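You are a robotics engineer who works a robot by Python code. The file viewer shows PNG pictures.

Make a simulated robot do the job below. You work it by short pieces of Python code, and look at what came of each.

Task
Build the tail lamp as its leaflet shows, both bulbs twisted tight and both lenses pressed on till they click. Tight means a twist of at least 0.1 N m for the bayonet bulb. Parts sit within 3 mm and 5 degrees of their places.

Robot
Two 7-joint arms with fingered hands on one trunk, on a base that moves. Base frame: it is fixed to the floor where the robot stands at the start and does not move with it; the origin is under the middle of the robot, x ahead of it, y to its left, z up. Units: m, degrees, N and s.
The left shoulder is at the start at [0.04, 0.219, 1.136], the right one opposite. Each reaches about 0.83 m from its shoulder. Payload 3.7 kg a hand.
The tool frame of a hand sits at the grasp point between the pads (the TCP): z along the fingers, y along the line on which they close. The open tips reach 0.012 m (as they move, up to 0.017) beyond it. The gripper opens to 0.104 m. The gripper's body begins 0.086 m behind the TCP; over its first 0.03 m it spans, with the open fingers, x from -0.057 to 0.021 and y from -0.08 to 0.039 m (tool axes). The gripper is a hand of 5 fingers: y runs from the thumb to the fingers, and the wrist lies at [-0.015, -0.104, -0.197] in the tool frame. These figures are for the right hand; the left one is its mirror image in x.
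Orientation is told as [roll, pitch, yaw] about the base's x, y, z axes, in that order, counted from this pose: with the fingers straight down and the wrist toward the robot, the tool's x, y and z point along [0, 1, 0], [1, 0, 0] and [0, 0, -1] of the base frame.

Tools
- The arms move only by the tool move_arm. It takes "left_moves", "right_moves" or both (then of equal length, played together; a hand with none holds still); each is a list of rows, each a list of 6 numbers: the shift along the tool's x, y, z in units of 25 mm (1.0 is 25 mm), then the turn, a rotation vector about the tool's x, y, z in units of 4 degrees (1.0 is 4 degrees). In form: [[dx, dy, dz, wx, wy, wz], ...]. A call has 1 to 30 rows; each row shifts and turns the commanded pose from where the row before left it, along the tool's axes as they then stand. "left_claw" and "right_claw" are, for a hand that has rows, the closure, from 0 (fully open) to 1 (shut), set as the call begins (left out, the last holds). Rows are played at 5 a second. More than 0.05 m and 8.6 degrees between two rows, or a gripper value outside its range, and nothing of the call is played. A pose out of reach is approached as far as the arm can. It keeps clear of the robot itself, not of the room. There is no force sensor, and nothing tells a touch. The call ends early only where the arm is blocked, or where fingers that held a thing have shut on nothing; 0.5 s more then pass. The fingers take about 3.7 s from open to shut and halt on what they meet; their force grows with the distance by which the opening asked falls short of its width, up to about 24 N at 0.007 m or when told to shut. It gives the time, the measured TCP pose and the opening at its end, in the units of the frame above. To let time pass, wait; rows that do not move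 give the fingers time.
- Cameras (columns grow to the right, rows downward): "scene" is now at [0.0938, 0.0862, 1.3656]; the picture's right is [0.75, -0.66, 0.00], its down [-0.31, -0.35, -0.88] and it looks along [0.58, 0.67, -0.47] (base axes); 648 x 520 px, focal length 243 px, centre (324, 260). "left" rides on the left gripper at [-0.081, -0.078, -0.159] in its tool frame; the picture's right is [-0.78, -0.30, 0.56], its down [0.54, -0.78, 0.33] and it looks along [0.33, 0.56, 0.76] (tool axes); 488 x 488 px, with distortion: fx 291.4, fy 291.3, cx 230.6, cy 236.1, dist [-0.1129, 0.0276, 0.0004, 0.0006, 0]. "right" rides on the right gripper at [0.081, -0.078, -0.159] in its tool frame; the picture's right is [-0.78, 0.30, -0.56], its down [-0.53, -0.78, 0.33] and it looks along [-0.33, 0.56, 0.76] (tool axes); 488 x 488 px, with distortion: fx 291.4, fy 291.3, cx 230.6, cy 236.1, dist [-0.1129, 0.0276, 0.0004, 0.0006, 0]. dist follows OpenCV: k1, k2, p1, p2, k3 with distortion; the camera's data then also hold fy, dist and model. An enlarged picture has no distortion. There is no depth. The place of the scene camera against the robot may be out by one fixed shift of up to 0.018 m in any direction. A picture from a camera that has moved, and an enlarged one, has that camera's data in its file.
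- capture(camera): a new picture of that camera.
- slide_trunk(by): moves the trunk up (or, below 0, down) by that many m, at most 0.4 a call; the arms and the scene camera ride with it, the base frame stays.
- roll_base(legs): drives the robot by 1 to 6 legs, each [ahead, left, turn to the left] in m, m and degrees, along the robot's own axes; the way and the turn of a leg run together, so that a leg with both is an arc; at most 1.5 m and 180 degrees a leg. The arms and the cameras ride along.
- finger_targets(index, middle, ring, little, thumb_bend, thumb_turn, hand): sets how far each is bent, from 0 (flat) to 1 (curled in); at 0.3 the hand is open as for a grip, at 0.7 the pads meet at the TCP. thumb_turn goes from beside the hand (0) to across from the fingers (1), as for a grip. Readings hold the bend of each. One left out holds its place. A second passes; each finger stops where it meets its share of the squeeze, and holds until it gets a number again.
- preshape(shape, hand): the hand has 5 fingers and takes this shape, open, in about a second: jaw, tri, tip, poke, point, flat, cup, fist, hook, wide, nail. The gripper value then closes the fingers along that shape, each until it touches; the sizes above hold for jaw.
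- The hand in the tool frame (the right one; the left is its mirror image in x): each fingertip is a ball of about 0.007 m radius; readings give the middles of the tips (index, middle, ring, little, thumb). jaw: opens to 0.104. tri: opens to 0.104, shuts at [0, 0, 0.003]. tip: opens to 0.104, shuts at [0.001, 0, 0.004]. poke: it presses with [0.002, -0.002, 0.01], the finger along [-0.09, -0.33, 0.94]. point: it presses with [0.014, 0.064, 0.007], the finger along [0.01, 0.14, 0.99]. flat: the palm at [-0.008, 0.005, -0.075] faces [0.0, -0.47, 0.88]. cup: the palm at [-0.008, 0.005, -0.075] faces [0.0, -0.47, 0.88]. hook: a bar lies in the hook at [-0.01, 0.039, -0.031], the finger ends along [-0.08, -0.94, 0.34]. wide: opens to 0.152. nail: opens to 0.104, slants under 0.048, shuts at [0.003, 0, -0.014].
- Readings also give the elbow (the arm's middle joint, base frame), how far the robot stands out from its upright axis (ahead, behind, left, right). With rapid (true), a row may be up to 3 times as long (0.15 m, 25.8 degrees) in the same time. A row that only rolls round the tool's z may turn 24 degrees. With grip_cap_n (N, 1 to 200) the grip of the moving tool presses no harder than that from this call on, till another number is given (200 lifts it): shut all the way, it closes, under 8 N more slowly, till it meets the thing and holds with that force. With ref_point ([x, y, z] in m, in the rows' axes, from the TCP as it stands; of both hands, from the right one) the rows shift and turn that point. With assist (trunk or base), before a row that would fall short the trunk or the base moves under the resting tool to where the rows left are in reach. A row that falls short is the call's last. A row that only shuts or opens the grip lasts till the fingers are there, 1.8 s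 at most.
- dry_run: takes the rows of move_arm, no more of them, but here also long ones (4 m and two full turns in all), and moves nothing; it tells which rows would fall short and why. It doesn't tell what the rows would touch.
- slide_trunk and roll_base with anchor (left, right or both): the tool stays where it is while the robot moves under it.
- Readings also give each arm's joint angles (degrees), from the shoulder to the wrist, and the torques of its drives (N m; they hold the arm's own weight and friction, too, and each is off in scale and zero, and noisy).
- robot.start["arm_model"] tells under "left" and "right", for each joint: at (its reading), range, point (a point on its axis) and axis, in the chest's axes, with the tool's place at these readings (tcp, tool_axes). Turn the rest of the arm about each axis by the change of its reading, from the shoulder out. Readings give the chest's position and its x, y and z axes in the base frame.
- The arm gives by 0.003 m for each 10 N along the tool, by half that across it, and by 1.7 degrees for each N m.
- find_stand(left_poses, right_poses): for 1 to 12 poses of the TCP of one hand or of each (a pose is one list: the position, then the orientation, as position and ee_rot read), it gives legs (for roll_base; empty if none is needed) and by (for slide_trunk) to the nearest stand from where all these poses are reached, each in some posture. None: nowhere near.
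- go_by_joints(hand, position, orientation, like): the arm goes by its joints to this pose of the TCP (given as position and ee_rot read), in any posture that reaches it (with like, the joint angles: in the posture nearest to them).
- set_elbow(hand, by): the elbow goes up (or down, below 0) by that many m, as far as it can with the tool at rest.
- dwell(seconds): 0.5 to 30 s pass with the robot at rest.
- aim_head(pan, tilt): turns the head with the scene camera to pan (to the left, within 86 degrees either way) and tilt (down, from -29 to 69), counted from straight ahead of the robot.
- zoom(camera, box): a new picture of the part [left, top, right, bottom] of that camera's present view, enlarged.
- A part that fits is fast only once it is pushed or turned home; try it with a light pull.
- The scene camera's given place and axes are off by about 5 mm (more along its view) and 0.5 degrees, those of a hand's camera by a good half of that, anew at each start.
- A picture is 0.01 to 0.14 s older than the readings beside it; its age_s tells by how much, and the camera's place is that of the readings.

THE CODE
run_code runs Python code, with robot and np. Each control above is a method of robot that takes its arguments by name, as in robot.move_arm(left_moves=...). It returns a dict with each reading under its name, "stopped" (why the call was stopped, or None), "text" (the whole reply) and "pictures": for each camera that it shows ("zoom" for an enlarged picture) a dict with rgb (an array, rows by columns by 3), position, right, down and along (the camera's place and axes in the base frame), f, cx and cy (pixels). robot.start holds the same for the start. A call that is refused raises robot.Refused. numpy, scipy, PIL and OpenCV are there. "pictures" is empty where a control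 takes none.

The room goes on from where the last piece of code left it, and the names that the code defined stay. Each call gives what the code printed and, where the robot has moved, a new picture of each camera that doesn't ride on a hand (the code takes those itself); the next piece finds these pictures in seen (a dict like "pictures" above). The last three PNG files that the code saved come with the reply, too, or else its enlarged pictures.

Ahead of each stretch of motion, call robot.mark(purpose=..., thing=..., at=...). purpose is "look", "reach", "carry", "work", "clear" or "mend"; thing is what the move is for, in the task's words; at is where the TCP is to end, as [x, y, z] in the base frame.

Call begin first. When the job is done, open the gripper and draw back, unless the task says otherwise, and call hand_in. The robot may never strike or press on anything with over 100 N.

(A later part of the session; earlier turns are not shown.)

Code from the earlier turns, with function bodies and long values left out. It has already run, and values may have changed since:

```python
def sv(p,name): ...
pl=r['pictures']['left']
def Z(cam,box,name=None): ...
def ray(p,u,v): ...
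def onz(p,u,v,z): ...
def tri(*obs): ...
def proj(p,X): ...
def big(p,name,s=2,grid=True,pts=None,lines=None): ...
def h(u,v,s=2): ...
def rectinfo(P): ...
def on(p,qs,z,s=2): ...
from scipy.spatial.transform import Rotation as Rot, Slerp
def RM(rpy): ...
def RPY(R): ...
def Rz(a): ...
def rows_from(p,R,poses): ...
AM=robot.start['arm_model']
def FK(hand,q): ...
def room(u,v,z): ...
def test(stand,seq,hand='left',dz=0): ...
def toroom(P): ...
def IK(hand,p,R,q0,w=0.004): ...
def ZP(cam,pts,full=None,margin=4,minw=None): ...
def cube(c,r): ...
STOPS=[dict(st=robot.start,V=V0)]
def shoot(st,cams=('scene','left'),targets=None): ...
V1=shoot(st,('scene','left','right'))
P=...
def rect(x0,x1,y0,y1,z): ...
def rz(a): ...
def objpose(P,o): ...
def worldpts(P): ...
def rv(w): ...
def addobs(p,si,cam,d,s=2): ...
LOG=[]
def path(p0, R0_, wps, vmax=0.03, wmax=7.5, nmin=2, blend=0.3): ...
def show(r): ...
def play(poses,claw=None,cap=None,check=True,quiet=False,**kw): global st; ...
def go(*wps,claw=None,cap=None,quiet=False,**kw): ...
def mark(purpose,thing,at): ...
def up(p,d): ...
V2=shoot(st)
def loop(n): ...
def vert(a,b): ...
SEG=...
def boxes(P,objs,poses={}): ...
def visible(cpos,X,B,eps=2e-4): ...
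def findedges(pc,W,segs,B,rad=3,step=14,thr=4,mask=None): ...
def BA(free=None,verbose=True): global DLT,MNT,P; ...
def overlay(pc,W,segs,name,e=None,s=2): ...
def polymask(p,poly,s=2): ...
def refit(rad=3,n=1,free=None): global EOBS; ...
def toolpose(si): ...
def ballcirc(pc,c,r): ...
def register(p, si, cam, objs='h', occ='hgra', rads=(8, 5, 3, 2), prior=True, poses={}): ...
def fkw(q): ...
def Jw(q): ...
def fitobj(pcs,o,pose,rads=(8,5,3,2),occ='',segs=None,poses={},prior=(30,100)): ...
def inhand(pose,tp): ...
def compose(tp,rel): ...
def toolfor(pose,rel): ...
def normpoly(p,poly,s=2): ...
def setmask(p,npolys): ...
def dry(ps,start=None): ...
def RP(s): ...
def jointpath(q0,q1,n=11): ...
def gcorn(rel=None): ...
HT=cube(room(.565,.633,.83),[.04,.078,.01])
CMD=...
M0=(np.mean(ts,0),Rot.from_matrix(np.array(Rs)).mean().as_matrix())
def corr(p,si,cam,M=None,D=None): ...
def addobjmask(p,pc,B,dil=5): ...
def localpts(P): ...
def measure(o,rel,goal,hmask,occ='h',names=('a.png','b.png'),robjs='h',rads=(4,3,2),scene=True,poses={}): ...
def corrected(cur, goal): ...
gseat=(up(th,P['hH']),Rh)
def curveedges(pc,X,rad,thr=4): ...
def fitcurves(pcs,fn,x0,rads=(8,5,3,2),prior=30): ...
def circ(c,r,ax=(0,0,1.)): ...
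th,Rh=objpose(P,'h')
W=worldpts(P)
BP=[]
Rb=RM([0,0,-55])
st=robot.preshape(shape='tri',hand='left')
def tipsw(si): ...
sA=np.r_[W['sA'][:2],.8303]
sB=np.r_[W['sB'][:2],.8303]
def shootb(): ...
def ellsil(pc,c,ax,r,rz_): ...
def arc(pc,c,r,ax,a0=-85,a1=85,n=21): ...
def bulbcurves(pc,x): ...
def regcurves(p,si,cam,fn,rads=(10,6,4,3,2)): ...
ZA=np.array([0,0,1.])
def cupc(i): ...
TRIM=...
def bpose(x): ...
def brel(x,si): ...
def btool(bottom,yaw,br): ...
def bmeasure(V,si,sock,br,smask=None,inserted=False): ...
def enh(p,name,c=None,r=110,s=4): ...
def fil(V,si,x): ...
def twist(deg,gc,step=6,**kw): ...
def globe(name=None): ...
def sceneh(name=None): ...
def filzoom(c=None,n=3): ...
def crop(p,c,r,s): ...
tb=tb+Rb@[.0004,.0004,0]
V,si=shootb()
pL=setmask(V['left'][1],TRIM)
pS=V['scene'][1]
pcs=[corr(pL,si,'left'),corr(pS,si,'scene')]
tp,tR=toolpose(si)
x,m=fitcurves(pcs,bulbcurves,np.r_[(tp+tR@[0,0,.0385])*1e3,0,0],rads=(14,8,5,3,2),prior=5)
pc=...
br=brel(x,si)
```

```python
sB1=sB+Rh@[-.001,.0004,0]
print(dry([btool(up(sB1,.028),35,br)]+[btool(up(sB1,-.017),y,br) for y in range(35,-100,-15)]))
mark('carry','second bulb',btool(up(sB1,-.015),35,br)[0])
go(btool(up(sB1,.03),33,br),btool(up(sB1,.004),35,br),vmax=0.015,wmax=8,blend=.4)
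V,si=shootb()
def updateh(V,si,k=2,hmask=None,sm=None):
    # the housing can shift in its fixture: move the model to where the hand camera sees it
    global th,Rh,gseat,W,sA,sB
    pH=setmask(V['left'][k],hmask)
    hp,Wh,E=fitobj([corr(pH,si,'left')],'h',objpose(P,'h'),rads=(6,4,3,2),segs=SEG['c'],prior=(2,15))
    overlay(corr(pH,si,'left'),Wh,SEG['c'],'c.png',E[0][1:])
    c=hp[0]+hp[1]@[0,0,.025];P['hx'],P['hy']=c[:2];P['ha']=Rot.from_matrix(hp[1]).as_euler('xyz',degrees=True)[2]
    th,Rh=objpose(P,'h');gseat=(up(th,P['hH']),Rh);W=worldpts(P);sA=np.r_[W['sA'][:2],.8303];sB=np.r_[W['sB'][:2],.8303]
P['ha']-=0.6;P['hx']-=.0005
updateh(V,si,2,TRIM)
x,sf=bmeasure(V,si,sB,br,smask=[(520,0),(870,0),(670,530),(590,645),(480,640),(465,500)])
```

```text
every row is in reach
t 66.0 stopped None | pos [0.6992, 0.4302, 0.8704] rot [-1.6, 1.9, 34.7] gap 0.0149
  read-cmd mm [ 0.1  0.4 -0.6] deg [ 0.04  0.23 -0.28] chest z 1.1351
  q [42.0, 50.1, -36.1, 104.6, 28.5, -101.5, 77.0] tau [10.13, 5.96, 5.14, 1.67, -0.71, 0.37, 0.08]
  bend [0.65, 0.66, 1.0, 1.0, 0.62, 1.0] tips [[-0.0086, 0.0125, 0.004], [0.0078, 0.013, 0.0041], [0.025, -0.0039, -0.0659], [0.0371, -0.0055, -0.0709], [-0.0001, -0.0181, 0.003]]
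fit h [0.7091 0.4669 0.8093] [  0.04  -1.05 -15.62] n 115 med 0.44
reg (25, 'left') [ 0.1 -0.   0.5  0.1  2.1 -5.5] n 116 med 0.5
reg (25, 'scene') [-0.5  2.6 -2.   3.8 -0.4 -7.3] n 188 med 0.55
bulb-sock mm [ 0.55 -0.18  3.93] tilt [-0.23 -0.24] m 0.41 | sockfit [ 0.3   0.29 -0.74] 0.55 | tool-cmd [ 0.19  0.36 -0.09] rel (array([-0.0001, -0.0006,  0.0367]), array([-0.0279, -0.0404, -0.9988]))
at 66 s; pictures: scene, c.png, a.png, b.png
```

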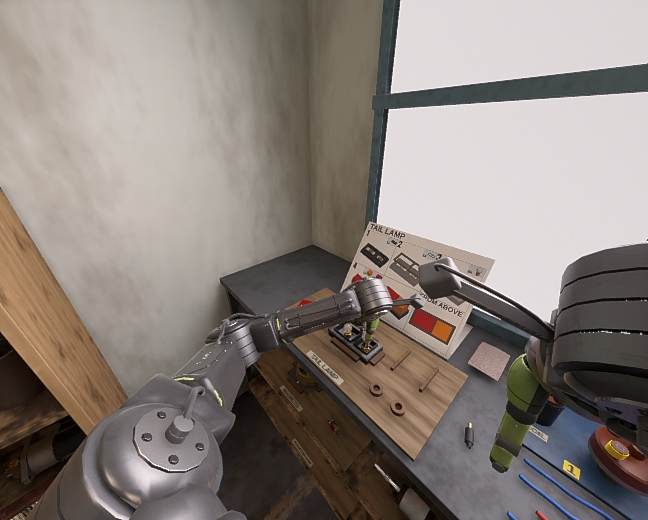

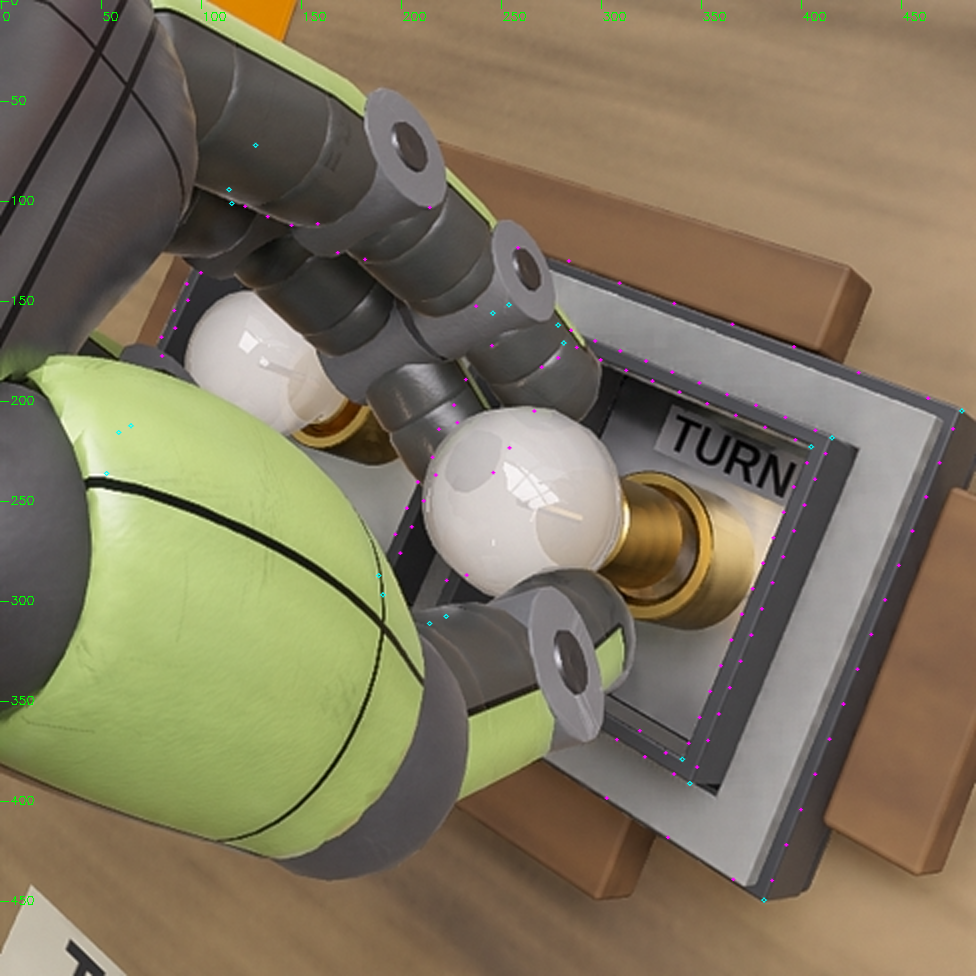

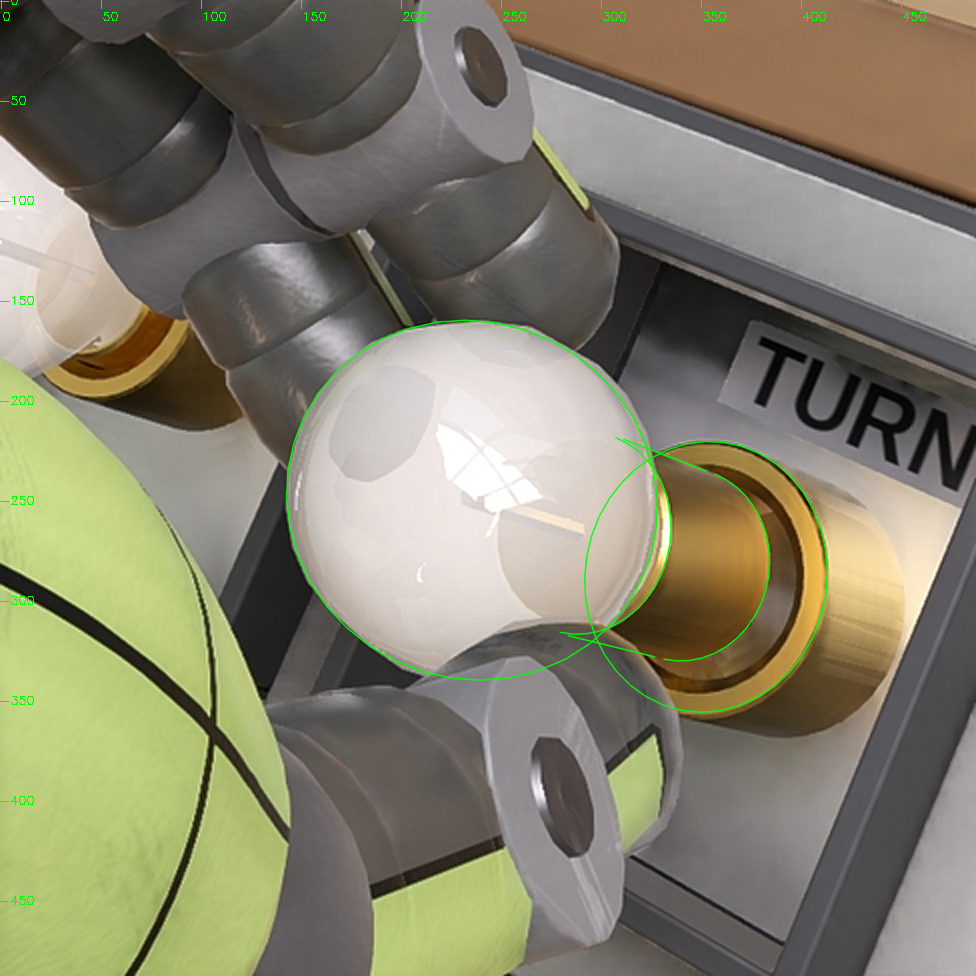

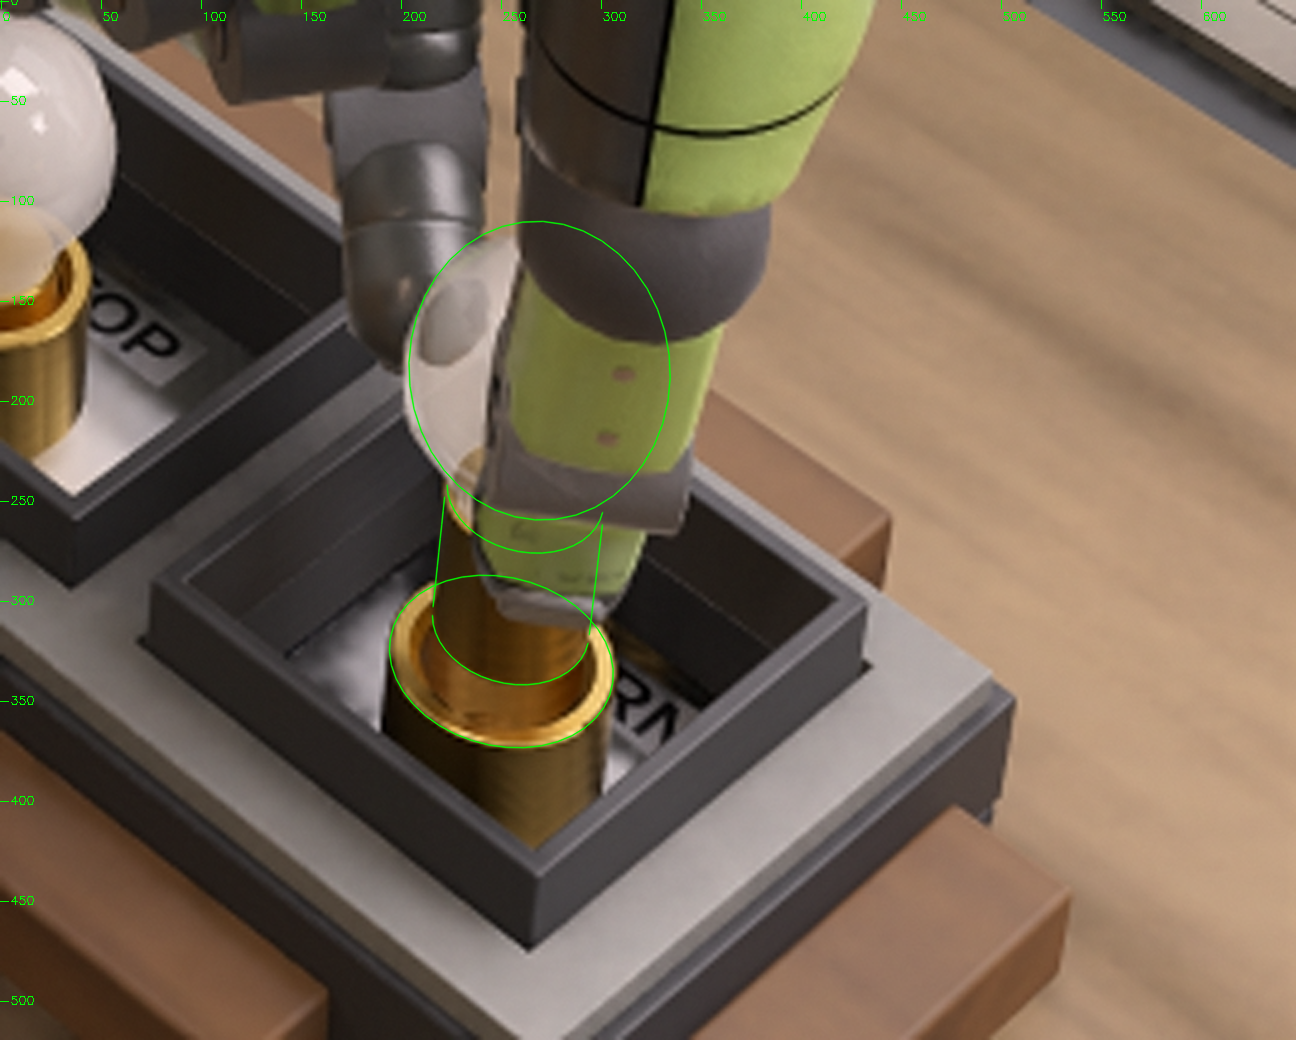

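```python
P['ha']=-15.15;th,Rh=objpose(P,'h');gseat=(up(th,P['hH']),Rh);W=worldpts(P);sB=np.r_[W['sB'][:2],.8303]
br=brel(x,si);c1=CMD[0]+[-.0002,.0003,0];Rn=CMD[1]
go((up(c1,-.003),Rn),(up(c1,-.0175),Rn),vmax=0.004)
V,si=shootb();x,sf=bmeasure(V,si,sB,br,smask=[(540,0),(880,0),(690,510),(620,625),(500,620),(480,480)],inserted=True)
if x[2]-sB[2]*1e3<-12.5:
    br=brel(x,si)
    mark('work','second bulb',up(c1,-.022))
    go((up(c1,-.022),Rn),vmax=0.002)
    V,si=shootb();x,sf=bmeasure(V,si,sB,br,smask=[(540,0),(880,0),(690,510),(620,625),(500,620),(480,480)],inserted=True)
    G=[globe('c.png')]
```

```text
t 67.8 stopped None | pos [0.6994, 0.43, 0.8554] rot [-1.6, 1.9, 34.7] gap 0.0149
  read-cmd mm [ 0.5 -0.1  1.9] deg [ 0.04  0.23 -0.28] chest z 1.1351
  q [40.1, 49.9, -36.6, 103.9, 27.3, -99.5, 77.7] tau [10.41, 6.28, 5.5, 1.94, -0.7, 0.28, 0.06]
  bend [0.65, 0.66, 1.0, 1.0, 0.62, 1.0] tips [[-0.0086, 0.0125, 0.004], [0.0078, 0.013, 0.0041], [0.025, -0.0039, -0.0659], [0.0371, -0.0055, -0.0709], [-0.0001, -0.0181, 0.003]]
reg (26, 'left') [-0.2 -0.1 -1.  -1.2  1.1 -1.5] n 106 med 0.45
reg (26, 'scene') [ 0.6  1.5 -1.   0.9  0.1 -1.9] n 153 med 0.54
bulb-sock mm [  0.28  -0.25 -13.21] tilt [-0.54  0.3 ] m 0.54 | sockfit [-0.    0.4  -0.31] 0.23 | tool-cmd [ 0.21 -0.2   0.94] rel (array([-0.    , -0.0003,  0.0374]), array([-0.0186, -0.0395, -0.999 ]))
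t 68.8 stopped None | pos [0.6997, 0.4282, 0.8522] rot [-1.7, 1.8, 34.7] gap 0.0151
  read-cmd mm [ 0.8 -1.9  3.2] deg [ 0.02  0.09 -0.28] chest z 1.1335
  q [39.8, 49.8, -36.6, 103.7, 27.1, -99.0, 77.8] tau [9.15, 5.49, 4.31, 1.05, -0.23, 0.26, -0.01]
  bend [0.65, 0.66, 1.0, 1.0, 0.62, 1.0] tips [[-0.0086, 0.0125, 0.004], [0.0081, 0.0115, 0.004], [0.025, -0.0039, -0.0659], [0.0371, -0.0055, -0.0709], [0.0006, -0.0193, 0.0024]]
reg (27, 'left') [-0.1  0.5 -1.2  3.2  0.4  2.5] n 73 med 0.86
reg (27, 'scene') [ 0.5  1.9 -1.   1.8  0.1 -2.6] n 156 med 0.54
bulb-sock mm [  0.52  -1.2  -16.5 ] tilt [-0.42  0.01] m 0.67 | sockfit [-0.31 -0.15 -0.07] 0.42 | tool-cmd [ 0.65 -1.39  1.99] rel (array([ 0.0002, -0.0005,  0.0372]), array([-0.0224, -0.0359, -0.9991]))
at 69 s; pictures: scene, a.png, b.png, c.png
```

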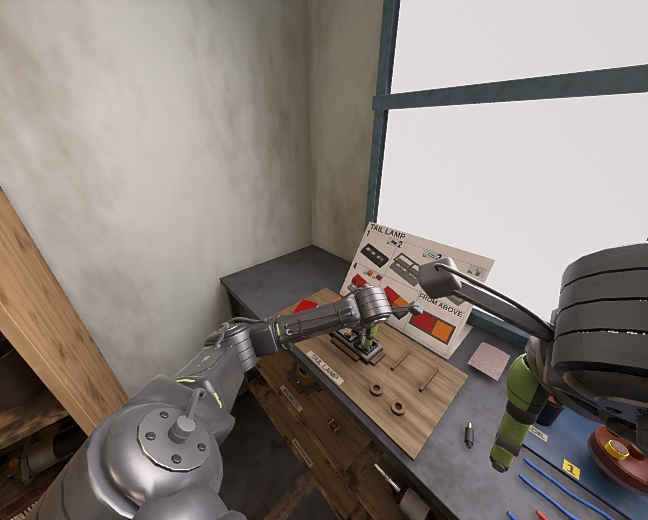

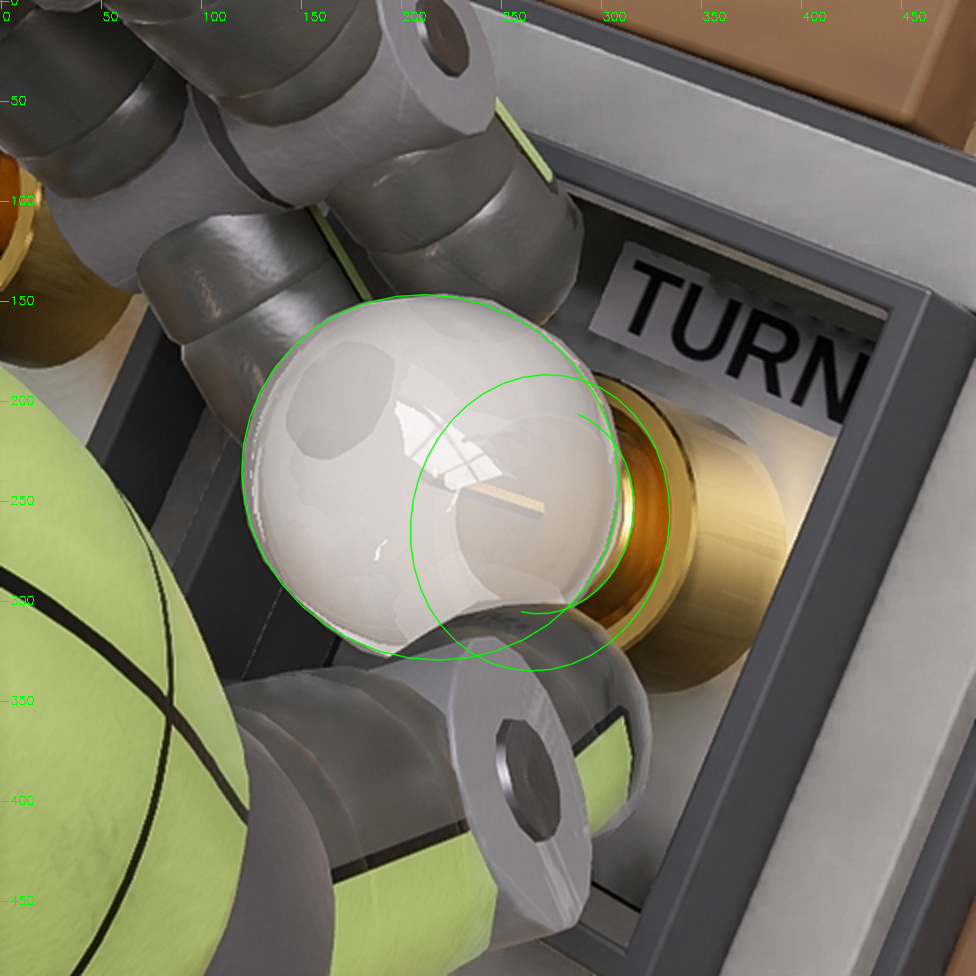

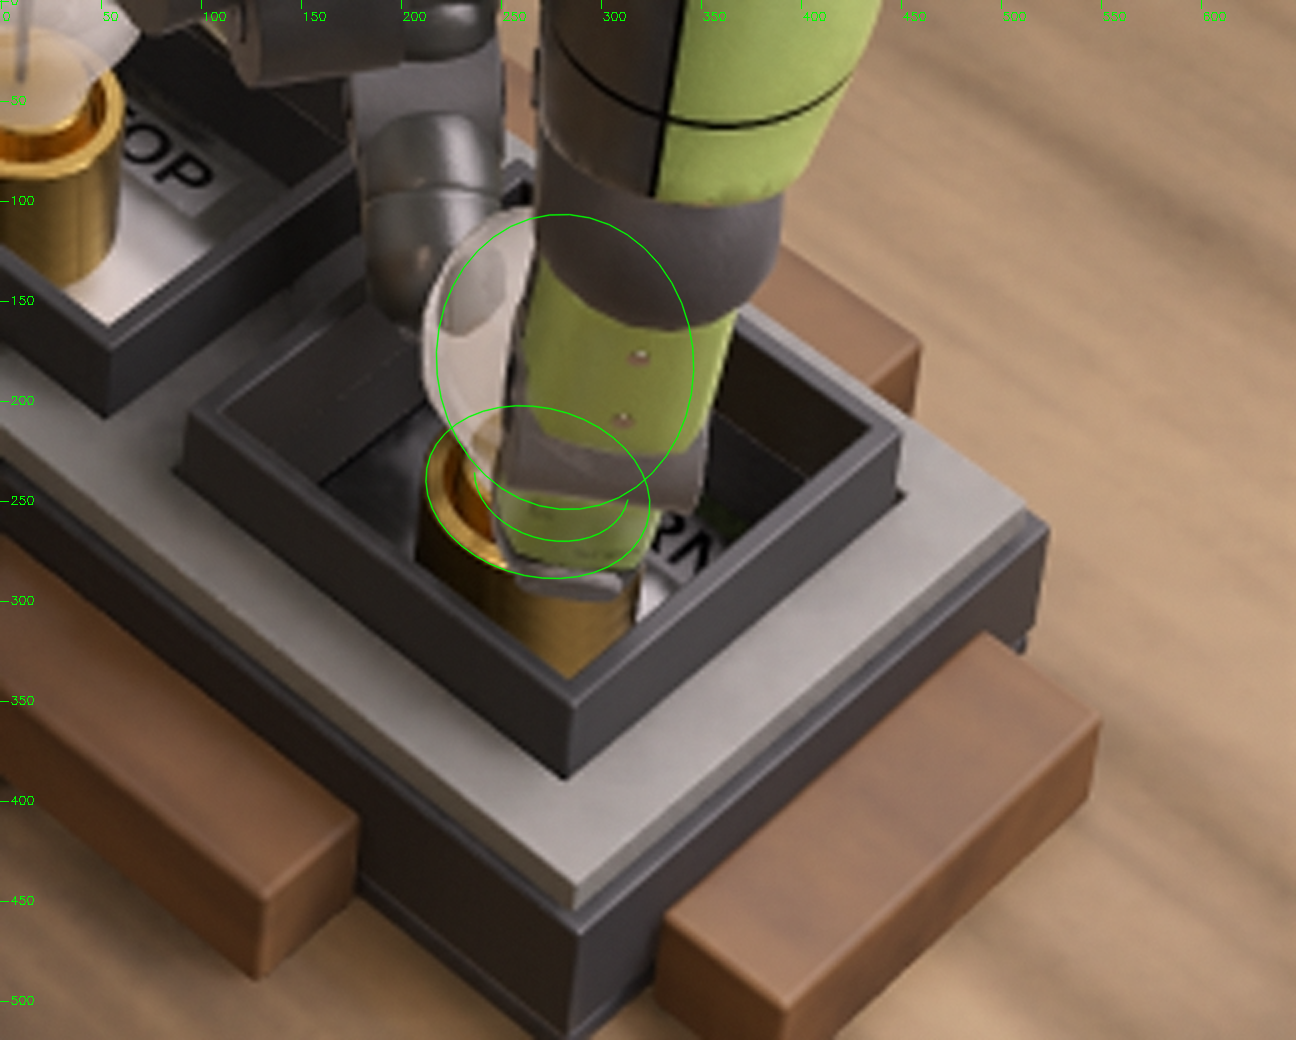

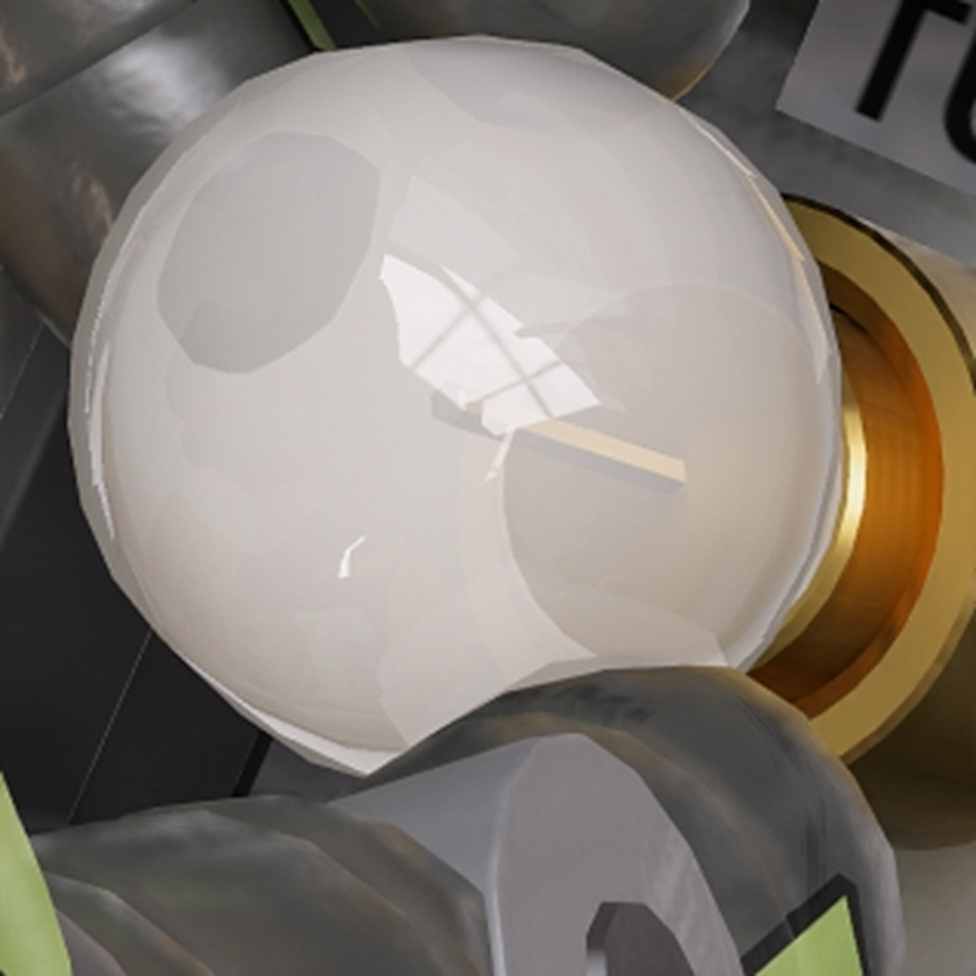

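```python
gc=br[0]+br[1]*.034;print(gc)
twist(-85,gc,step=6.5)
G.append(globe('b.png'));F1=filzoom();big(F1,'a.png',grid=False);sceneh('c.png')
```

```text
[-0.0007 -0.0016  0.0034]
t 72.2 stopped None | pos [0.7008, 0.4268, 0.8525] rot [-2.0, 1.8, -49.7] gap 0.0152
  read-cmd mm [ 1.1 -0.8  3.5] deg [-0.1   0.22  0.33] chest z 1.1362
  q [39.8, 61.2, -34.5, 88.3, 82.0, -65.4, -21.8] tau [8.22, 7.88, 5.04, 2.32, 0.59, 0.38, 0.02]
  bend [0.65, 0.67, 1.0, 1.0, 0.62, 1.0] tips [[-0.0078, 0.0136, 0.0035], [0.0085, 0.0111, 0.003], [0.025, -0.0039, -0.0659], [0.0371, -0.0055, -0.0709], [-0.0029, -0.0187, 0.0027]]
at 72 s; pictures: scene, b.png, a.png, c.png
```

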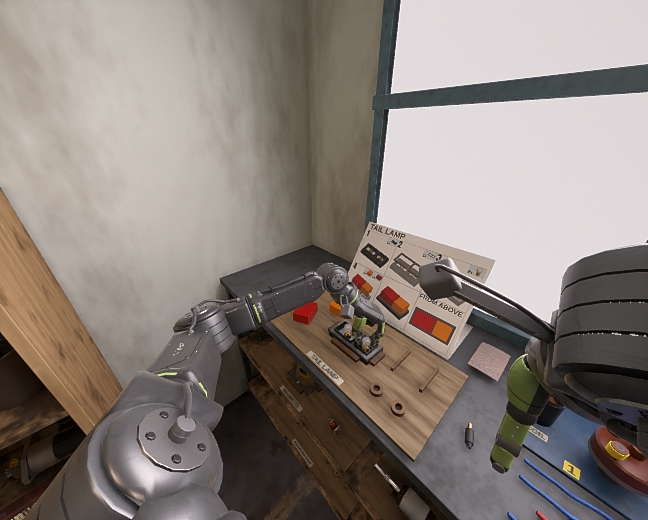

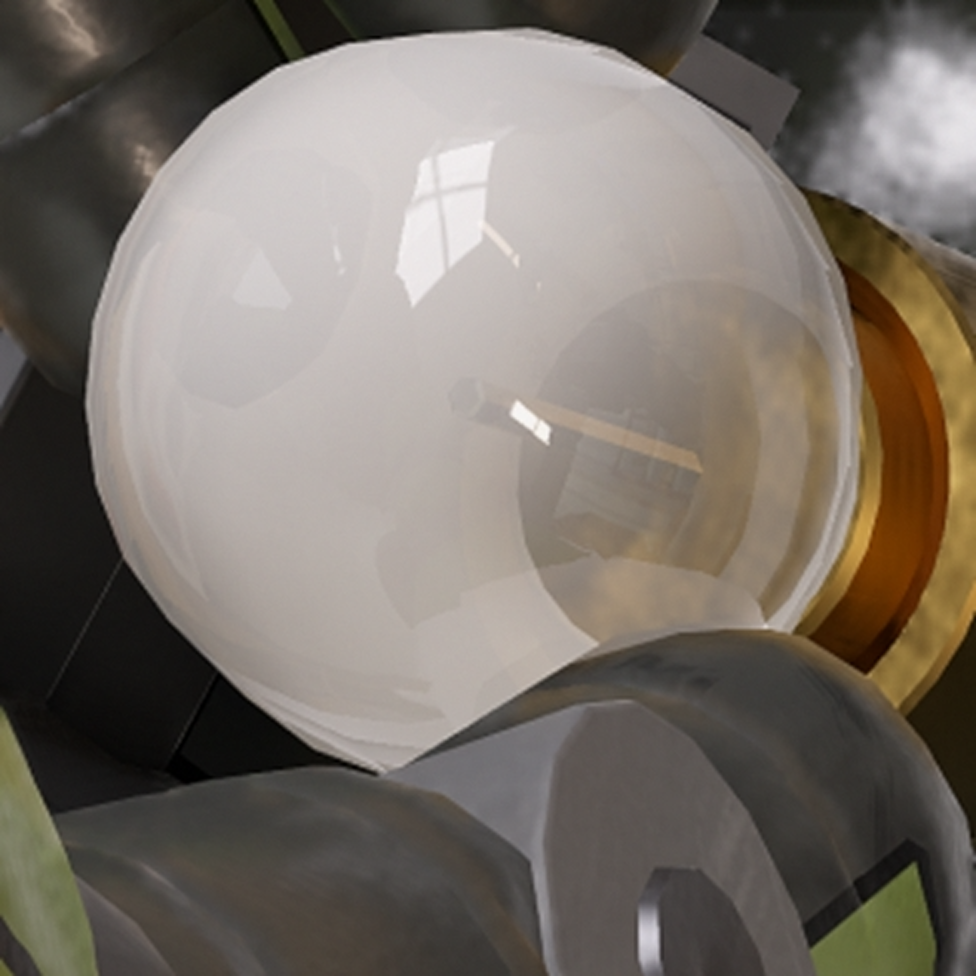

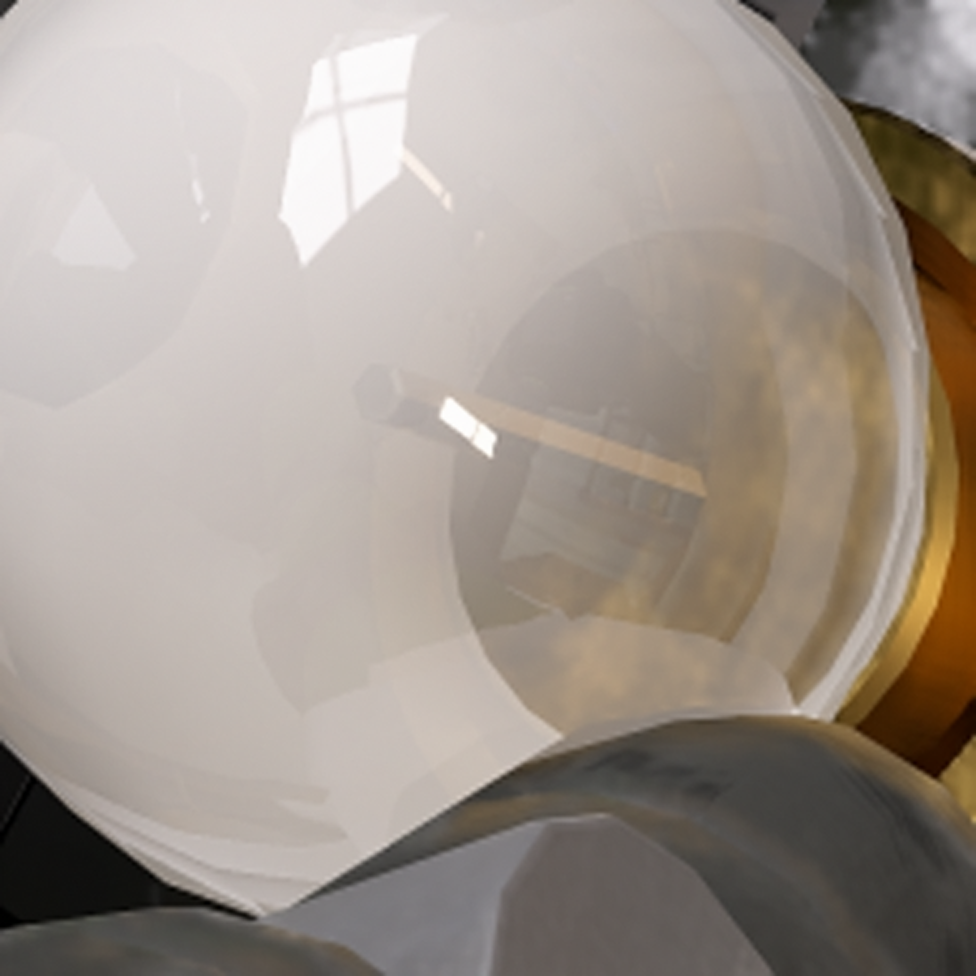

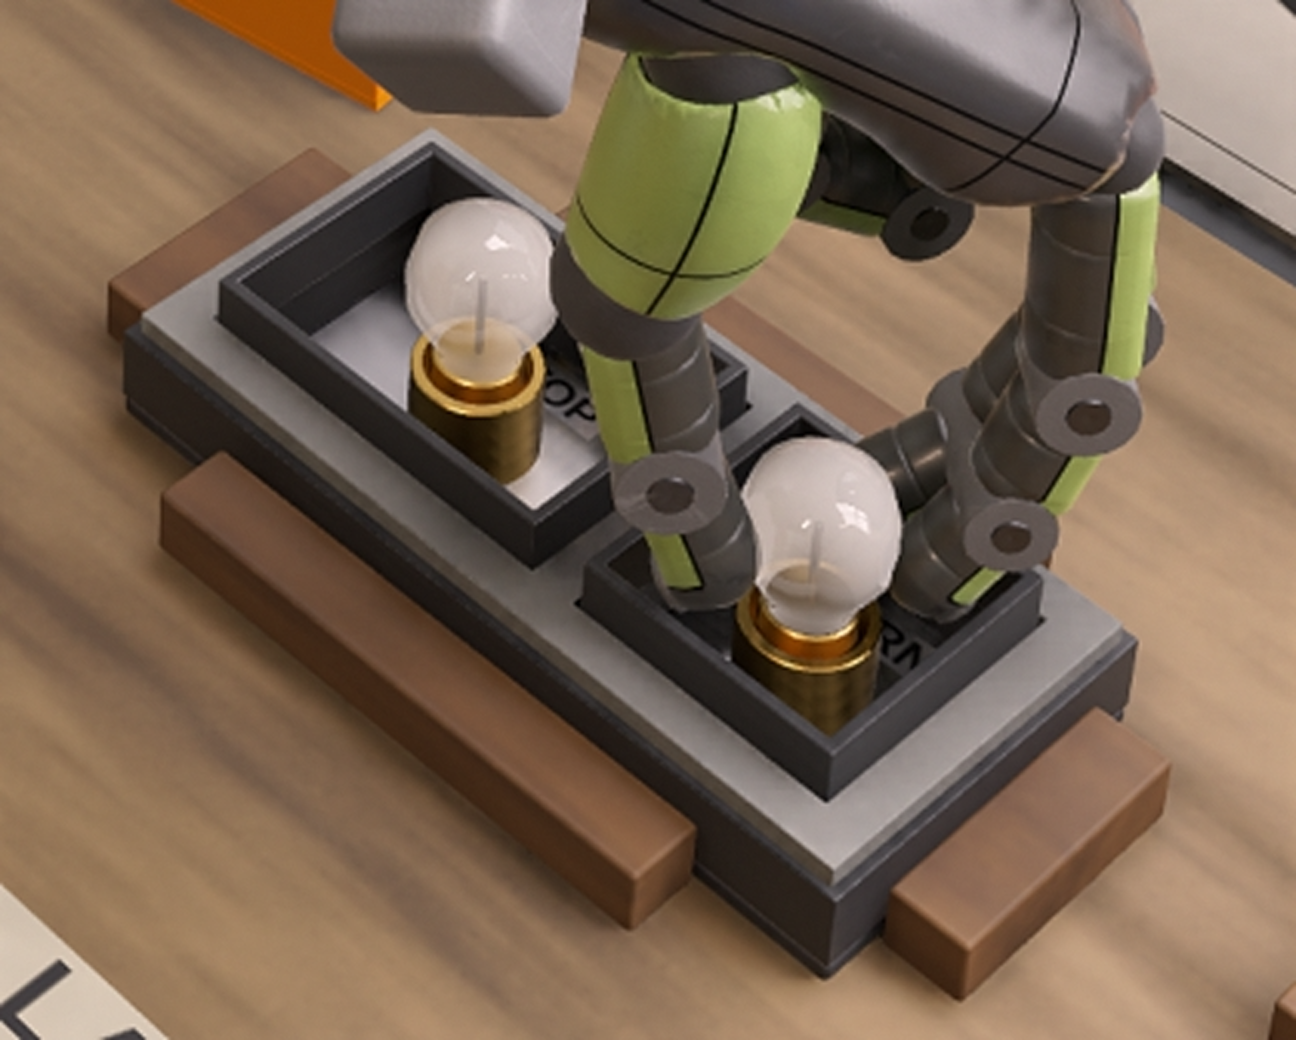

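```python
twist(-21,gc,step=5)
F2=filzoom();big(F2,'a.png',grid=False)
mark('work','second bulb',up(CMD[0],.005))
go((up(CMD[0],.005),CMD[1]),vmax=0.003)
globe('b.png');sceneh('c.png')
```

```text
t 73.7 stopped None | pos [0.7028, 0.4274, 0.8514] rot [-1.8, 1.6, -70.4] gap 0.0144
  read-cmd mm [3.5 0.3 2.4] deg [-0.14 -0.01  0.63] chest z 1.1361
  q [44.9, 56.4, -34.6, 77.5, 91.1, -76.0, -48.6] tau [8.79, 5.22, 3.26, 3.05, 1.54, -0.65, 0.05]
  bend [0.64, 0.7, 1.0, 1.0, 0.63, 1.0] tips [[-0.0098, 0.0152, 0.0041], [0.009, 0.009, 0.0032], [0.025, -0.0039, -0.0659], [0.0371, -0.0055, -0.0709], [-0.0007, -0.0173, 0.0036]]
t 74.5 stopped None | pos [0.7011, 0.4283, 0.8537] rot [-1.9, 1.6, -70.7] gap 0.0162
  read-cmd mm [ 1.8  1.2 -0.3] deg [-0.17  0.08  0.33] chest z 1.1361
  q [45.0, 56.5, -34.5, 77.8, 91.2, -76.4, -48.4] tau [10.52, 6.59, 5.87, 3.06, 1.6, -0.11, 0.04]
  bend [0.64, 0.7, 1.0, 1.0, 0.62, 1.0] tips [[-0.0093, 0.015, 0.004], [0.0088, 0.0098, 0.0017], [0.025, -0.0039, -0.0659], [0.0371, -0.0055, -0.0709], [-0.0014, -0.0192, 0.0032]]
at 74 s; pictures: scene, a.png, b.png, c.png
```

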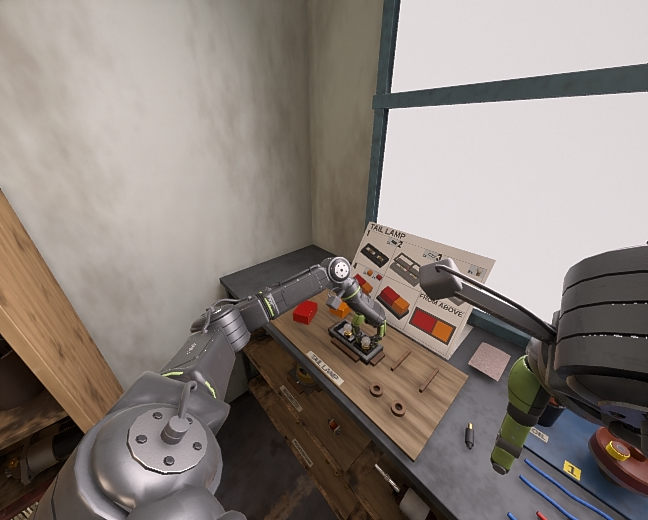

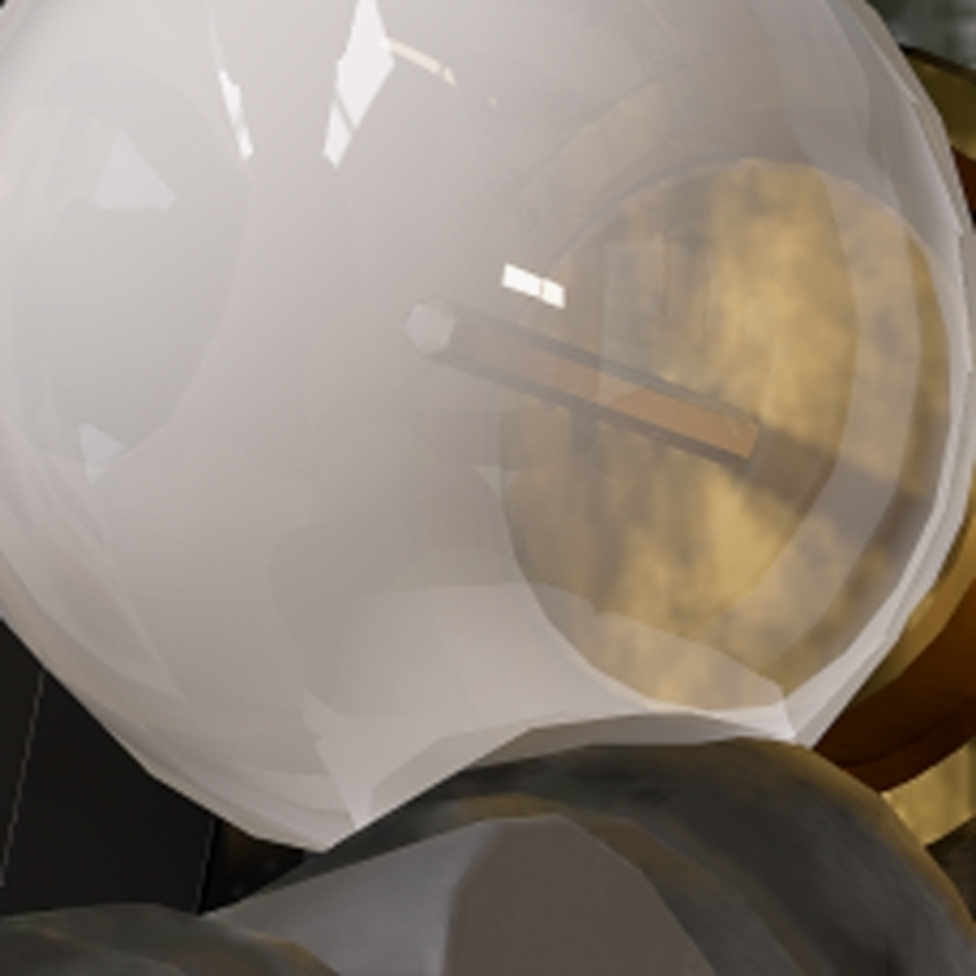

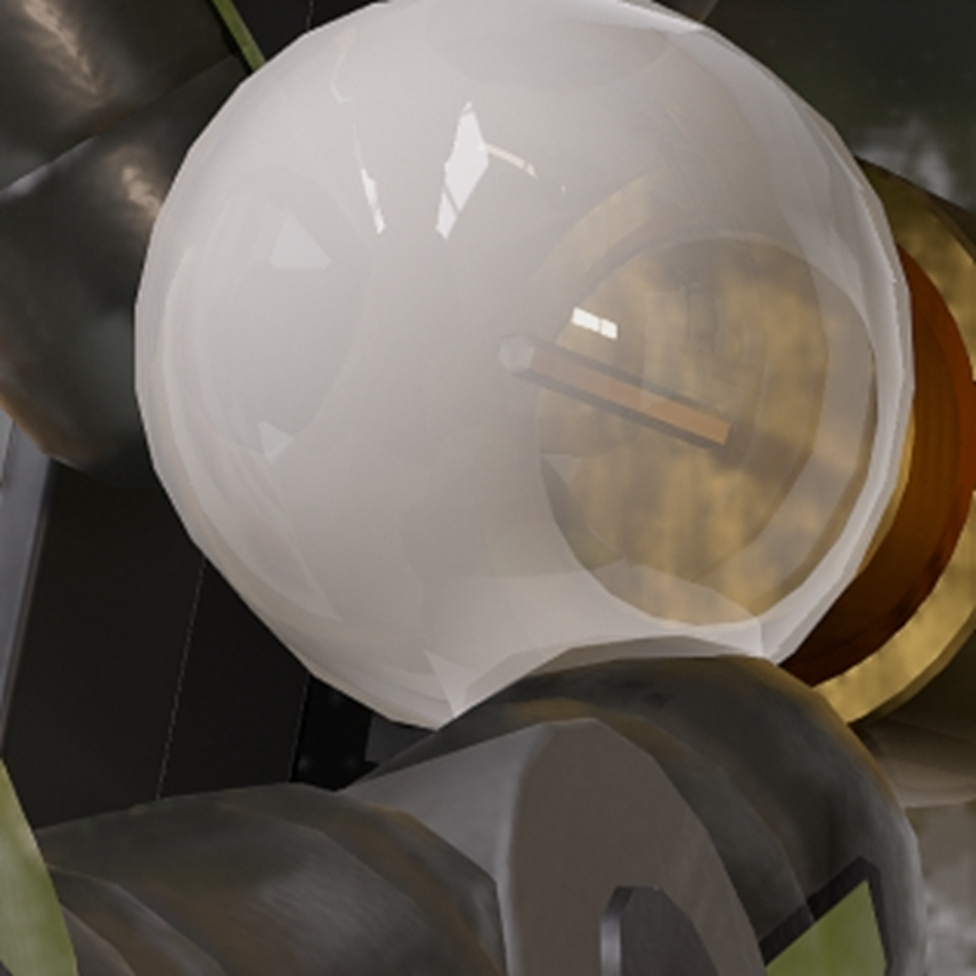

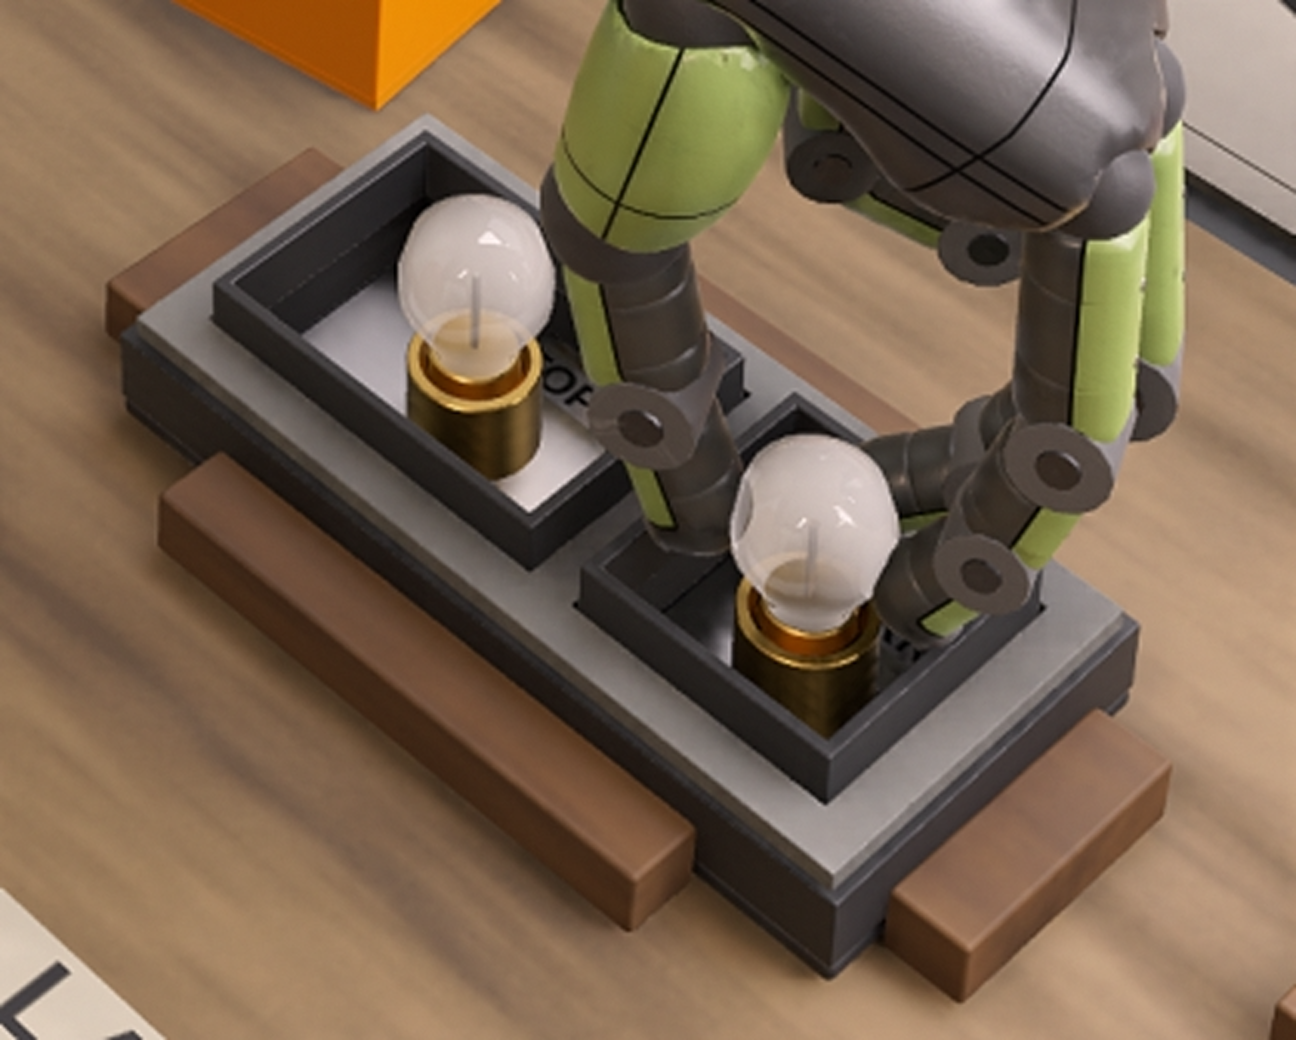

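```python
def frames(q):
    m=AM['left'];R=np.eye(3);t=np.zeros(3);out=[]
    for i in range(7):
        a=np.array(m['axis'][i]);a/=np.linalg.norm(a);p=np.array(m['point'][i]);ax=R@a
        Ri=rv(a*np.radians(q[i]-m['at'][i]));t=t+R@(p-Ri@p);R=R@Ri;out.append((ax,R.copy()))
    return out
def greg(q):
    F=frames(q);Y=np.zeros((7,21))
    for j in range(7):
        for k in range(j,7):
            for c in range(3): Y[j,3*k+c]=np.cross(F[j][0],F[k][1][:,c])[2]
    return np.c_[Y,np.eye(7)]
contact={9.5,11.0,25.2,25.7,46.2,48.4,50.4,51.8,52.7,68.8,72.2,73.7,74.5}
free=[robot.start,STOPS[1]['st'],STOPS[8]['st']]+[l[2] for l in LOG if l[2]['time_s'] not in contact and not 52.7<l[2]['time_s']<54]
def fitgrav(free):
    global gth,sg
    sg=np.array([.35,.35,.3,.3,.09,.09,.04])
    A=np.vstack([greg(s['left_joint angles'])/sg[:,None] for s in free]+[np.diag(np.r_[[.1]*21,1/sg])]);b=np.concatenate([s['left_joint torques']/sg for s in free]+[np.zeros(28)])
    gth=np.linalg.lstsq(A,b,rcond=None)[0]
    print(len(free),np.std([s['left_joint torques']-greg(s['left_joint angles'])@gth for s in free],0))
fitgrav(free)
def wrench(s):
    q=s['left_joint angles'];d=s['left_joint torques']-greg(q)@gth;J=Jw(q).T/sg[:,None]
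    A=np.r_[J,np.diag([.02,.02,.02,1/.12,1/.12,.5])];w=np.linalg.lstsq(A,np.r_[d/sg,np.zeros(6)],rcond=None)[0]
    return np.round(w,2),round(float(np.sqrt(np.linalg.inv(A.T@A)[5,5])),2)
for l in LOG:
    if l[2]['time_s']>43: print(l[2]['time_s'],*wrench(l[2]),'yaw lag',round(Rot.from_matrix(RM(l[2]['left_ee_rot'])@l[1].T).as_rotvec(degrees=True)[2],2))
```

```text
24 [0.2813 0.4836 0.255  0.2611 0.0766 0.0769 0.0374]
43.3 [-1.14  0.34  1.39 -0.07 -0.01 -0.03] 0.07 yaw lag -0.1
45.1 [ 0.55 -0.35 -0.6   0.06 -0.04  0.06] 0.07 yaw lag -0.1
46.2 [ 0.15 -0.29 -3.84 -0.   -0.06  0.01] 0.07 yaw lag -0.1
48.4 [ 2.4  -0.7  -5.19 -0.09  0.01 -0.08] 0.08 yaw lag 0.2
50.4 [-1.74 -1.76 -2.95 -0.01  0.08 -0.17] 0.08 yaw lag 0.2
51.8 [ 1.05 -0.2  -1.22 -0.06  0.02 -0.28] 0.08 yaw lag 0.4
52.7 [ 0.97  0.96  3.62 -0.04  0.02 -0.32] 0.08 yaw lag 0.3
53.3 [ 3.28 -0.15 -1.19 -0.09  0.   -0.25] 0.08 yaw lag 0.2
54.6 [-0.67 -0.35 -0.47  0.09  0.    0.05] 0.08 yaw lag 0.1
58.0 [ 0.87 -0.89 -0.92  0.02 -0.    0.03] 0.08 yaw lag 0.1
58.8 [ 0.56 -0.46 -0.91 -0.01 -0.04  0.02] 0.08 yaw lag 0.1
60.5 [ 0.18 -0.11 -0.45 -0.01  0.09 -0.1 ] 0.08 yaw lag 0.1
62.2 [ 0.08 -0.59 -0.98  0.04  0.06 -0.08] 0.08 yaw lag 0.1
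66.0 [ 0.8  -0.11 -1.35  0.04 -0.01  0.02] 0.07 yaw lag -0.28
67.8 [ 0.01  0.03 -0.03  0.01  0.    0.  ] 0.07 yaw lag -0.28
68.8 [ 0.53 -0.47 -3.78 -0.    0.08 -0.04] 0.07 yaw lag -0.28
72.2 [-2.   -1.13 -1.74 -0.02 -0.07 -0.1 ] 0.08 yaw lag 0.33
73.7 [-5.63 -3.46 -2.12  0.    0.02 -0.31] 0.08 yaw lag 0.63
74.5 [-4.05 -1.89  2.36 -0.09 -0.01 -0.26] 0.08 yaw lag 0.33
at 74 s; pictures: none, as the robot has not moved
```

```python
go((up(CMD[0],-.003)+[.001,.0005,0],CMD[1]),vmax=0.003,quiet=True)
mark('clear','second bulb',up(CMD[0],.035))
play([(CMD[0],CMD[1])],claw=0.69)
sceneh('c.png')
a,b_=corr(V1['scene'][0],1,'scene'),corr(V1['left'][0],1,'left');c_=corr(pl,0,'left')
TL,e=tri((a,370.3,222.3),(b_,85,106),(c_,95.5,47));print('TL',toroom(TL),e)
BL,e=tri((a,340.5,294),(c_,173,155),(corr(V2['left'][0],2,'left'),277.5,94));print('BL',toroom(BL),e)
BR,e=tri((a,448.5,360),(b_,387.5,87),(c_,332,63));print('BR',toroom(BR),e)
nL=np.cross(BR-BL,TL-BL);nL/=np.linalg.norm(nL);nL*=np.sign(nL[2]);print(toroom(nL))
ta,Ra=objpose(P,'a');Rpa=RM([0,0,P['aa']]);pa=np.r_[ta[:2],.836]
cam=pa+Rpa@M0[0];print('camera to leaflet',(cam-BL)@nL,(cam-Rpa@M0[1][:,2]*.04-BL)@nL)
print(dry([(up(CMD[0],.045),CMD[1]),(up(pa,.05)*.5+up(CMD[0],.045)*.5,RM([0,0,0])),(up(pa,.05),Rpa),(pa,Rpa),(up(pa,.07),Rpa),(up(sB,.075),RM([0,0,-15])),(up(sB,.02),RM([0,0,-15]))]))
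```

```text
t 76.7 stopped None | pos [0.6995, 0.4273, 0.8532] rot [-1.7, 1.3, -71.1] gap 0.0365
  read-cmd mm [-0.8 -0.3  2.2] deg [-0.39 -0.21 -0.08] chest z 1.1349
  q [45.1, 56.2, -34.5, 77.2, 91.5, -76.6, -49.3] tau [9.13, 7.32, 4.9, 1.41, 0.32, 0.48, 0.06]
  bend [0.56, 0.58, 0.96, 0.97, 0.56, 1.0] tips [[-0.0087, 0.0255, 0.0032], [0.008, 0.023, 0.0033], [0.026, -0.0072, -0.0577], [0.0364, -0.0085, -0.0634], [-0.0002, -0.0254, 0.0024]]
TL [0.8629 0.8454 1.062 ] [1.3, 1.5, 0.6]
BL [0.7096 0.8402 0.8081] [2.3, 1.5, 0.8]
BR [0.7219 0.4249 0.7993] [1.1, 0.8, 1.0]
[-0.8552 -0.0363  0.517 ]
camera to leaflet 0.08870174716349714 0.09109613301310486
every row is in reach
at 77 s; pictures: scene, c.png
```

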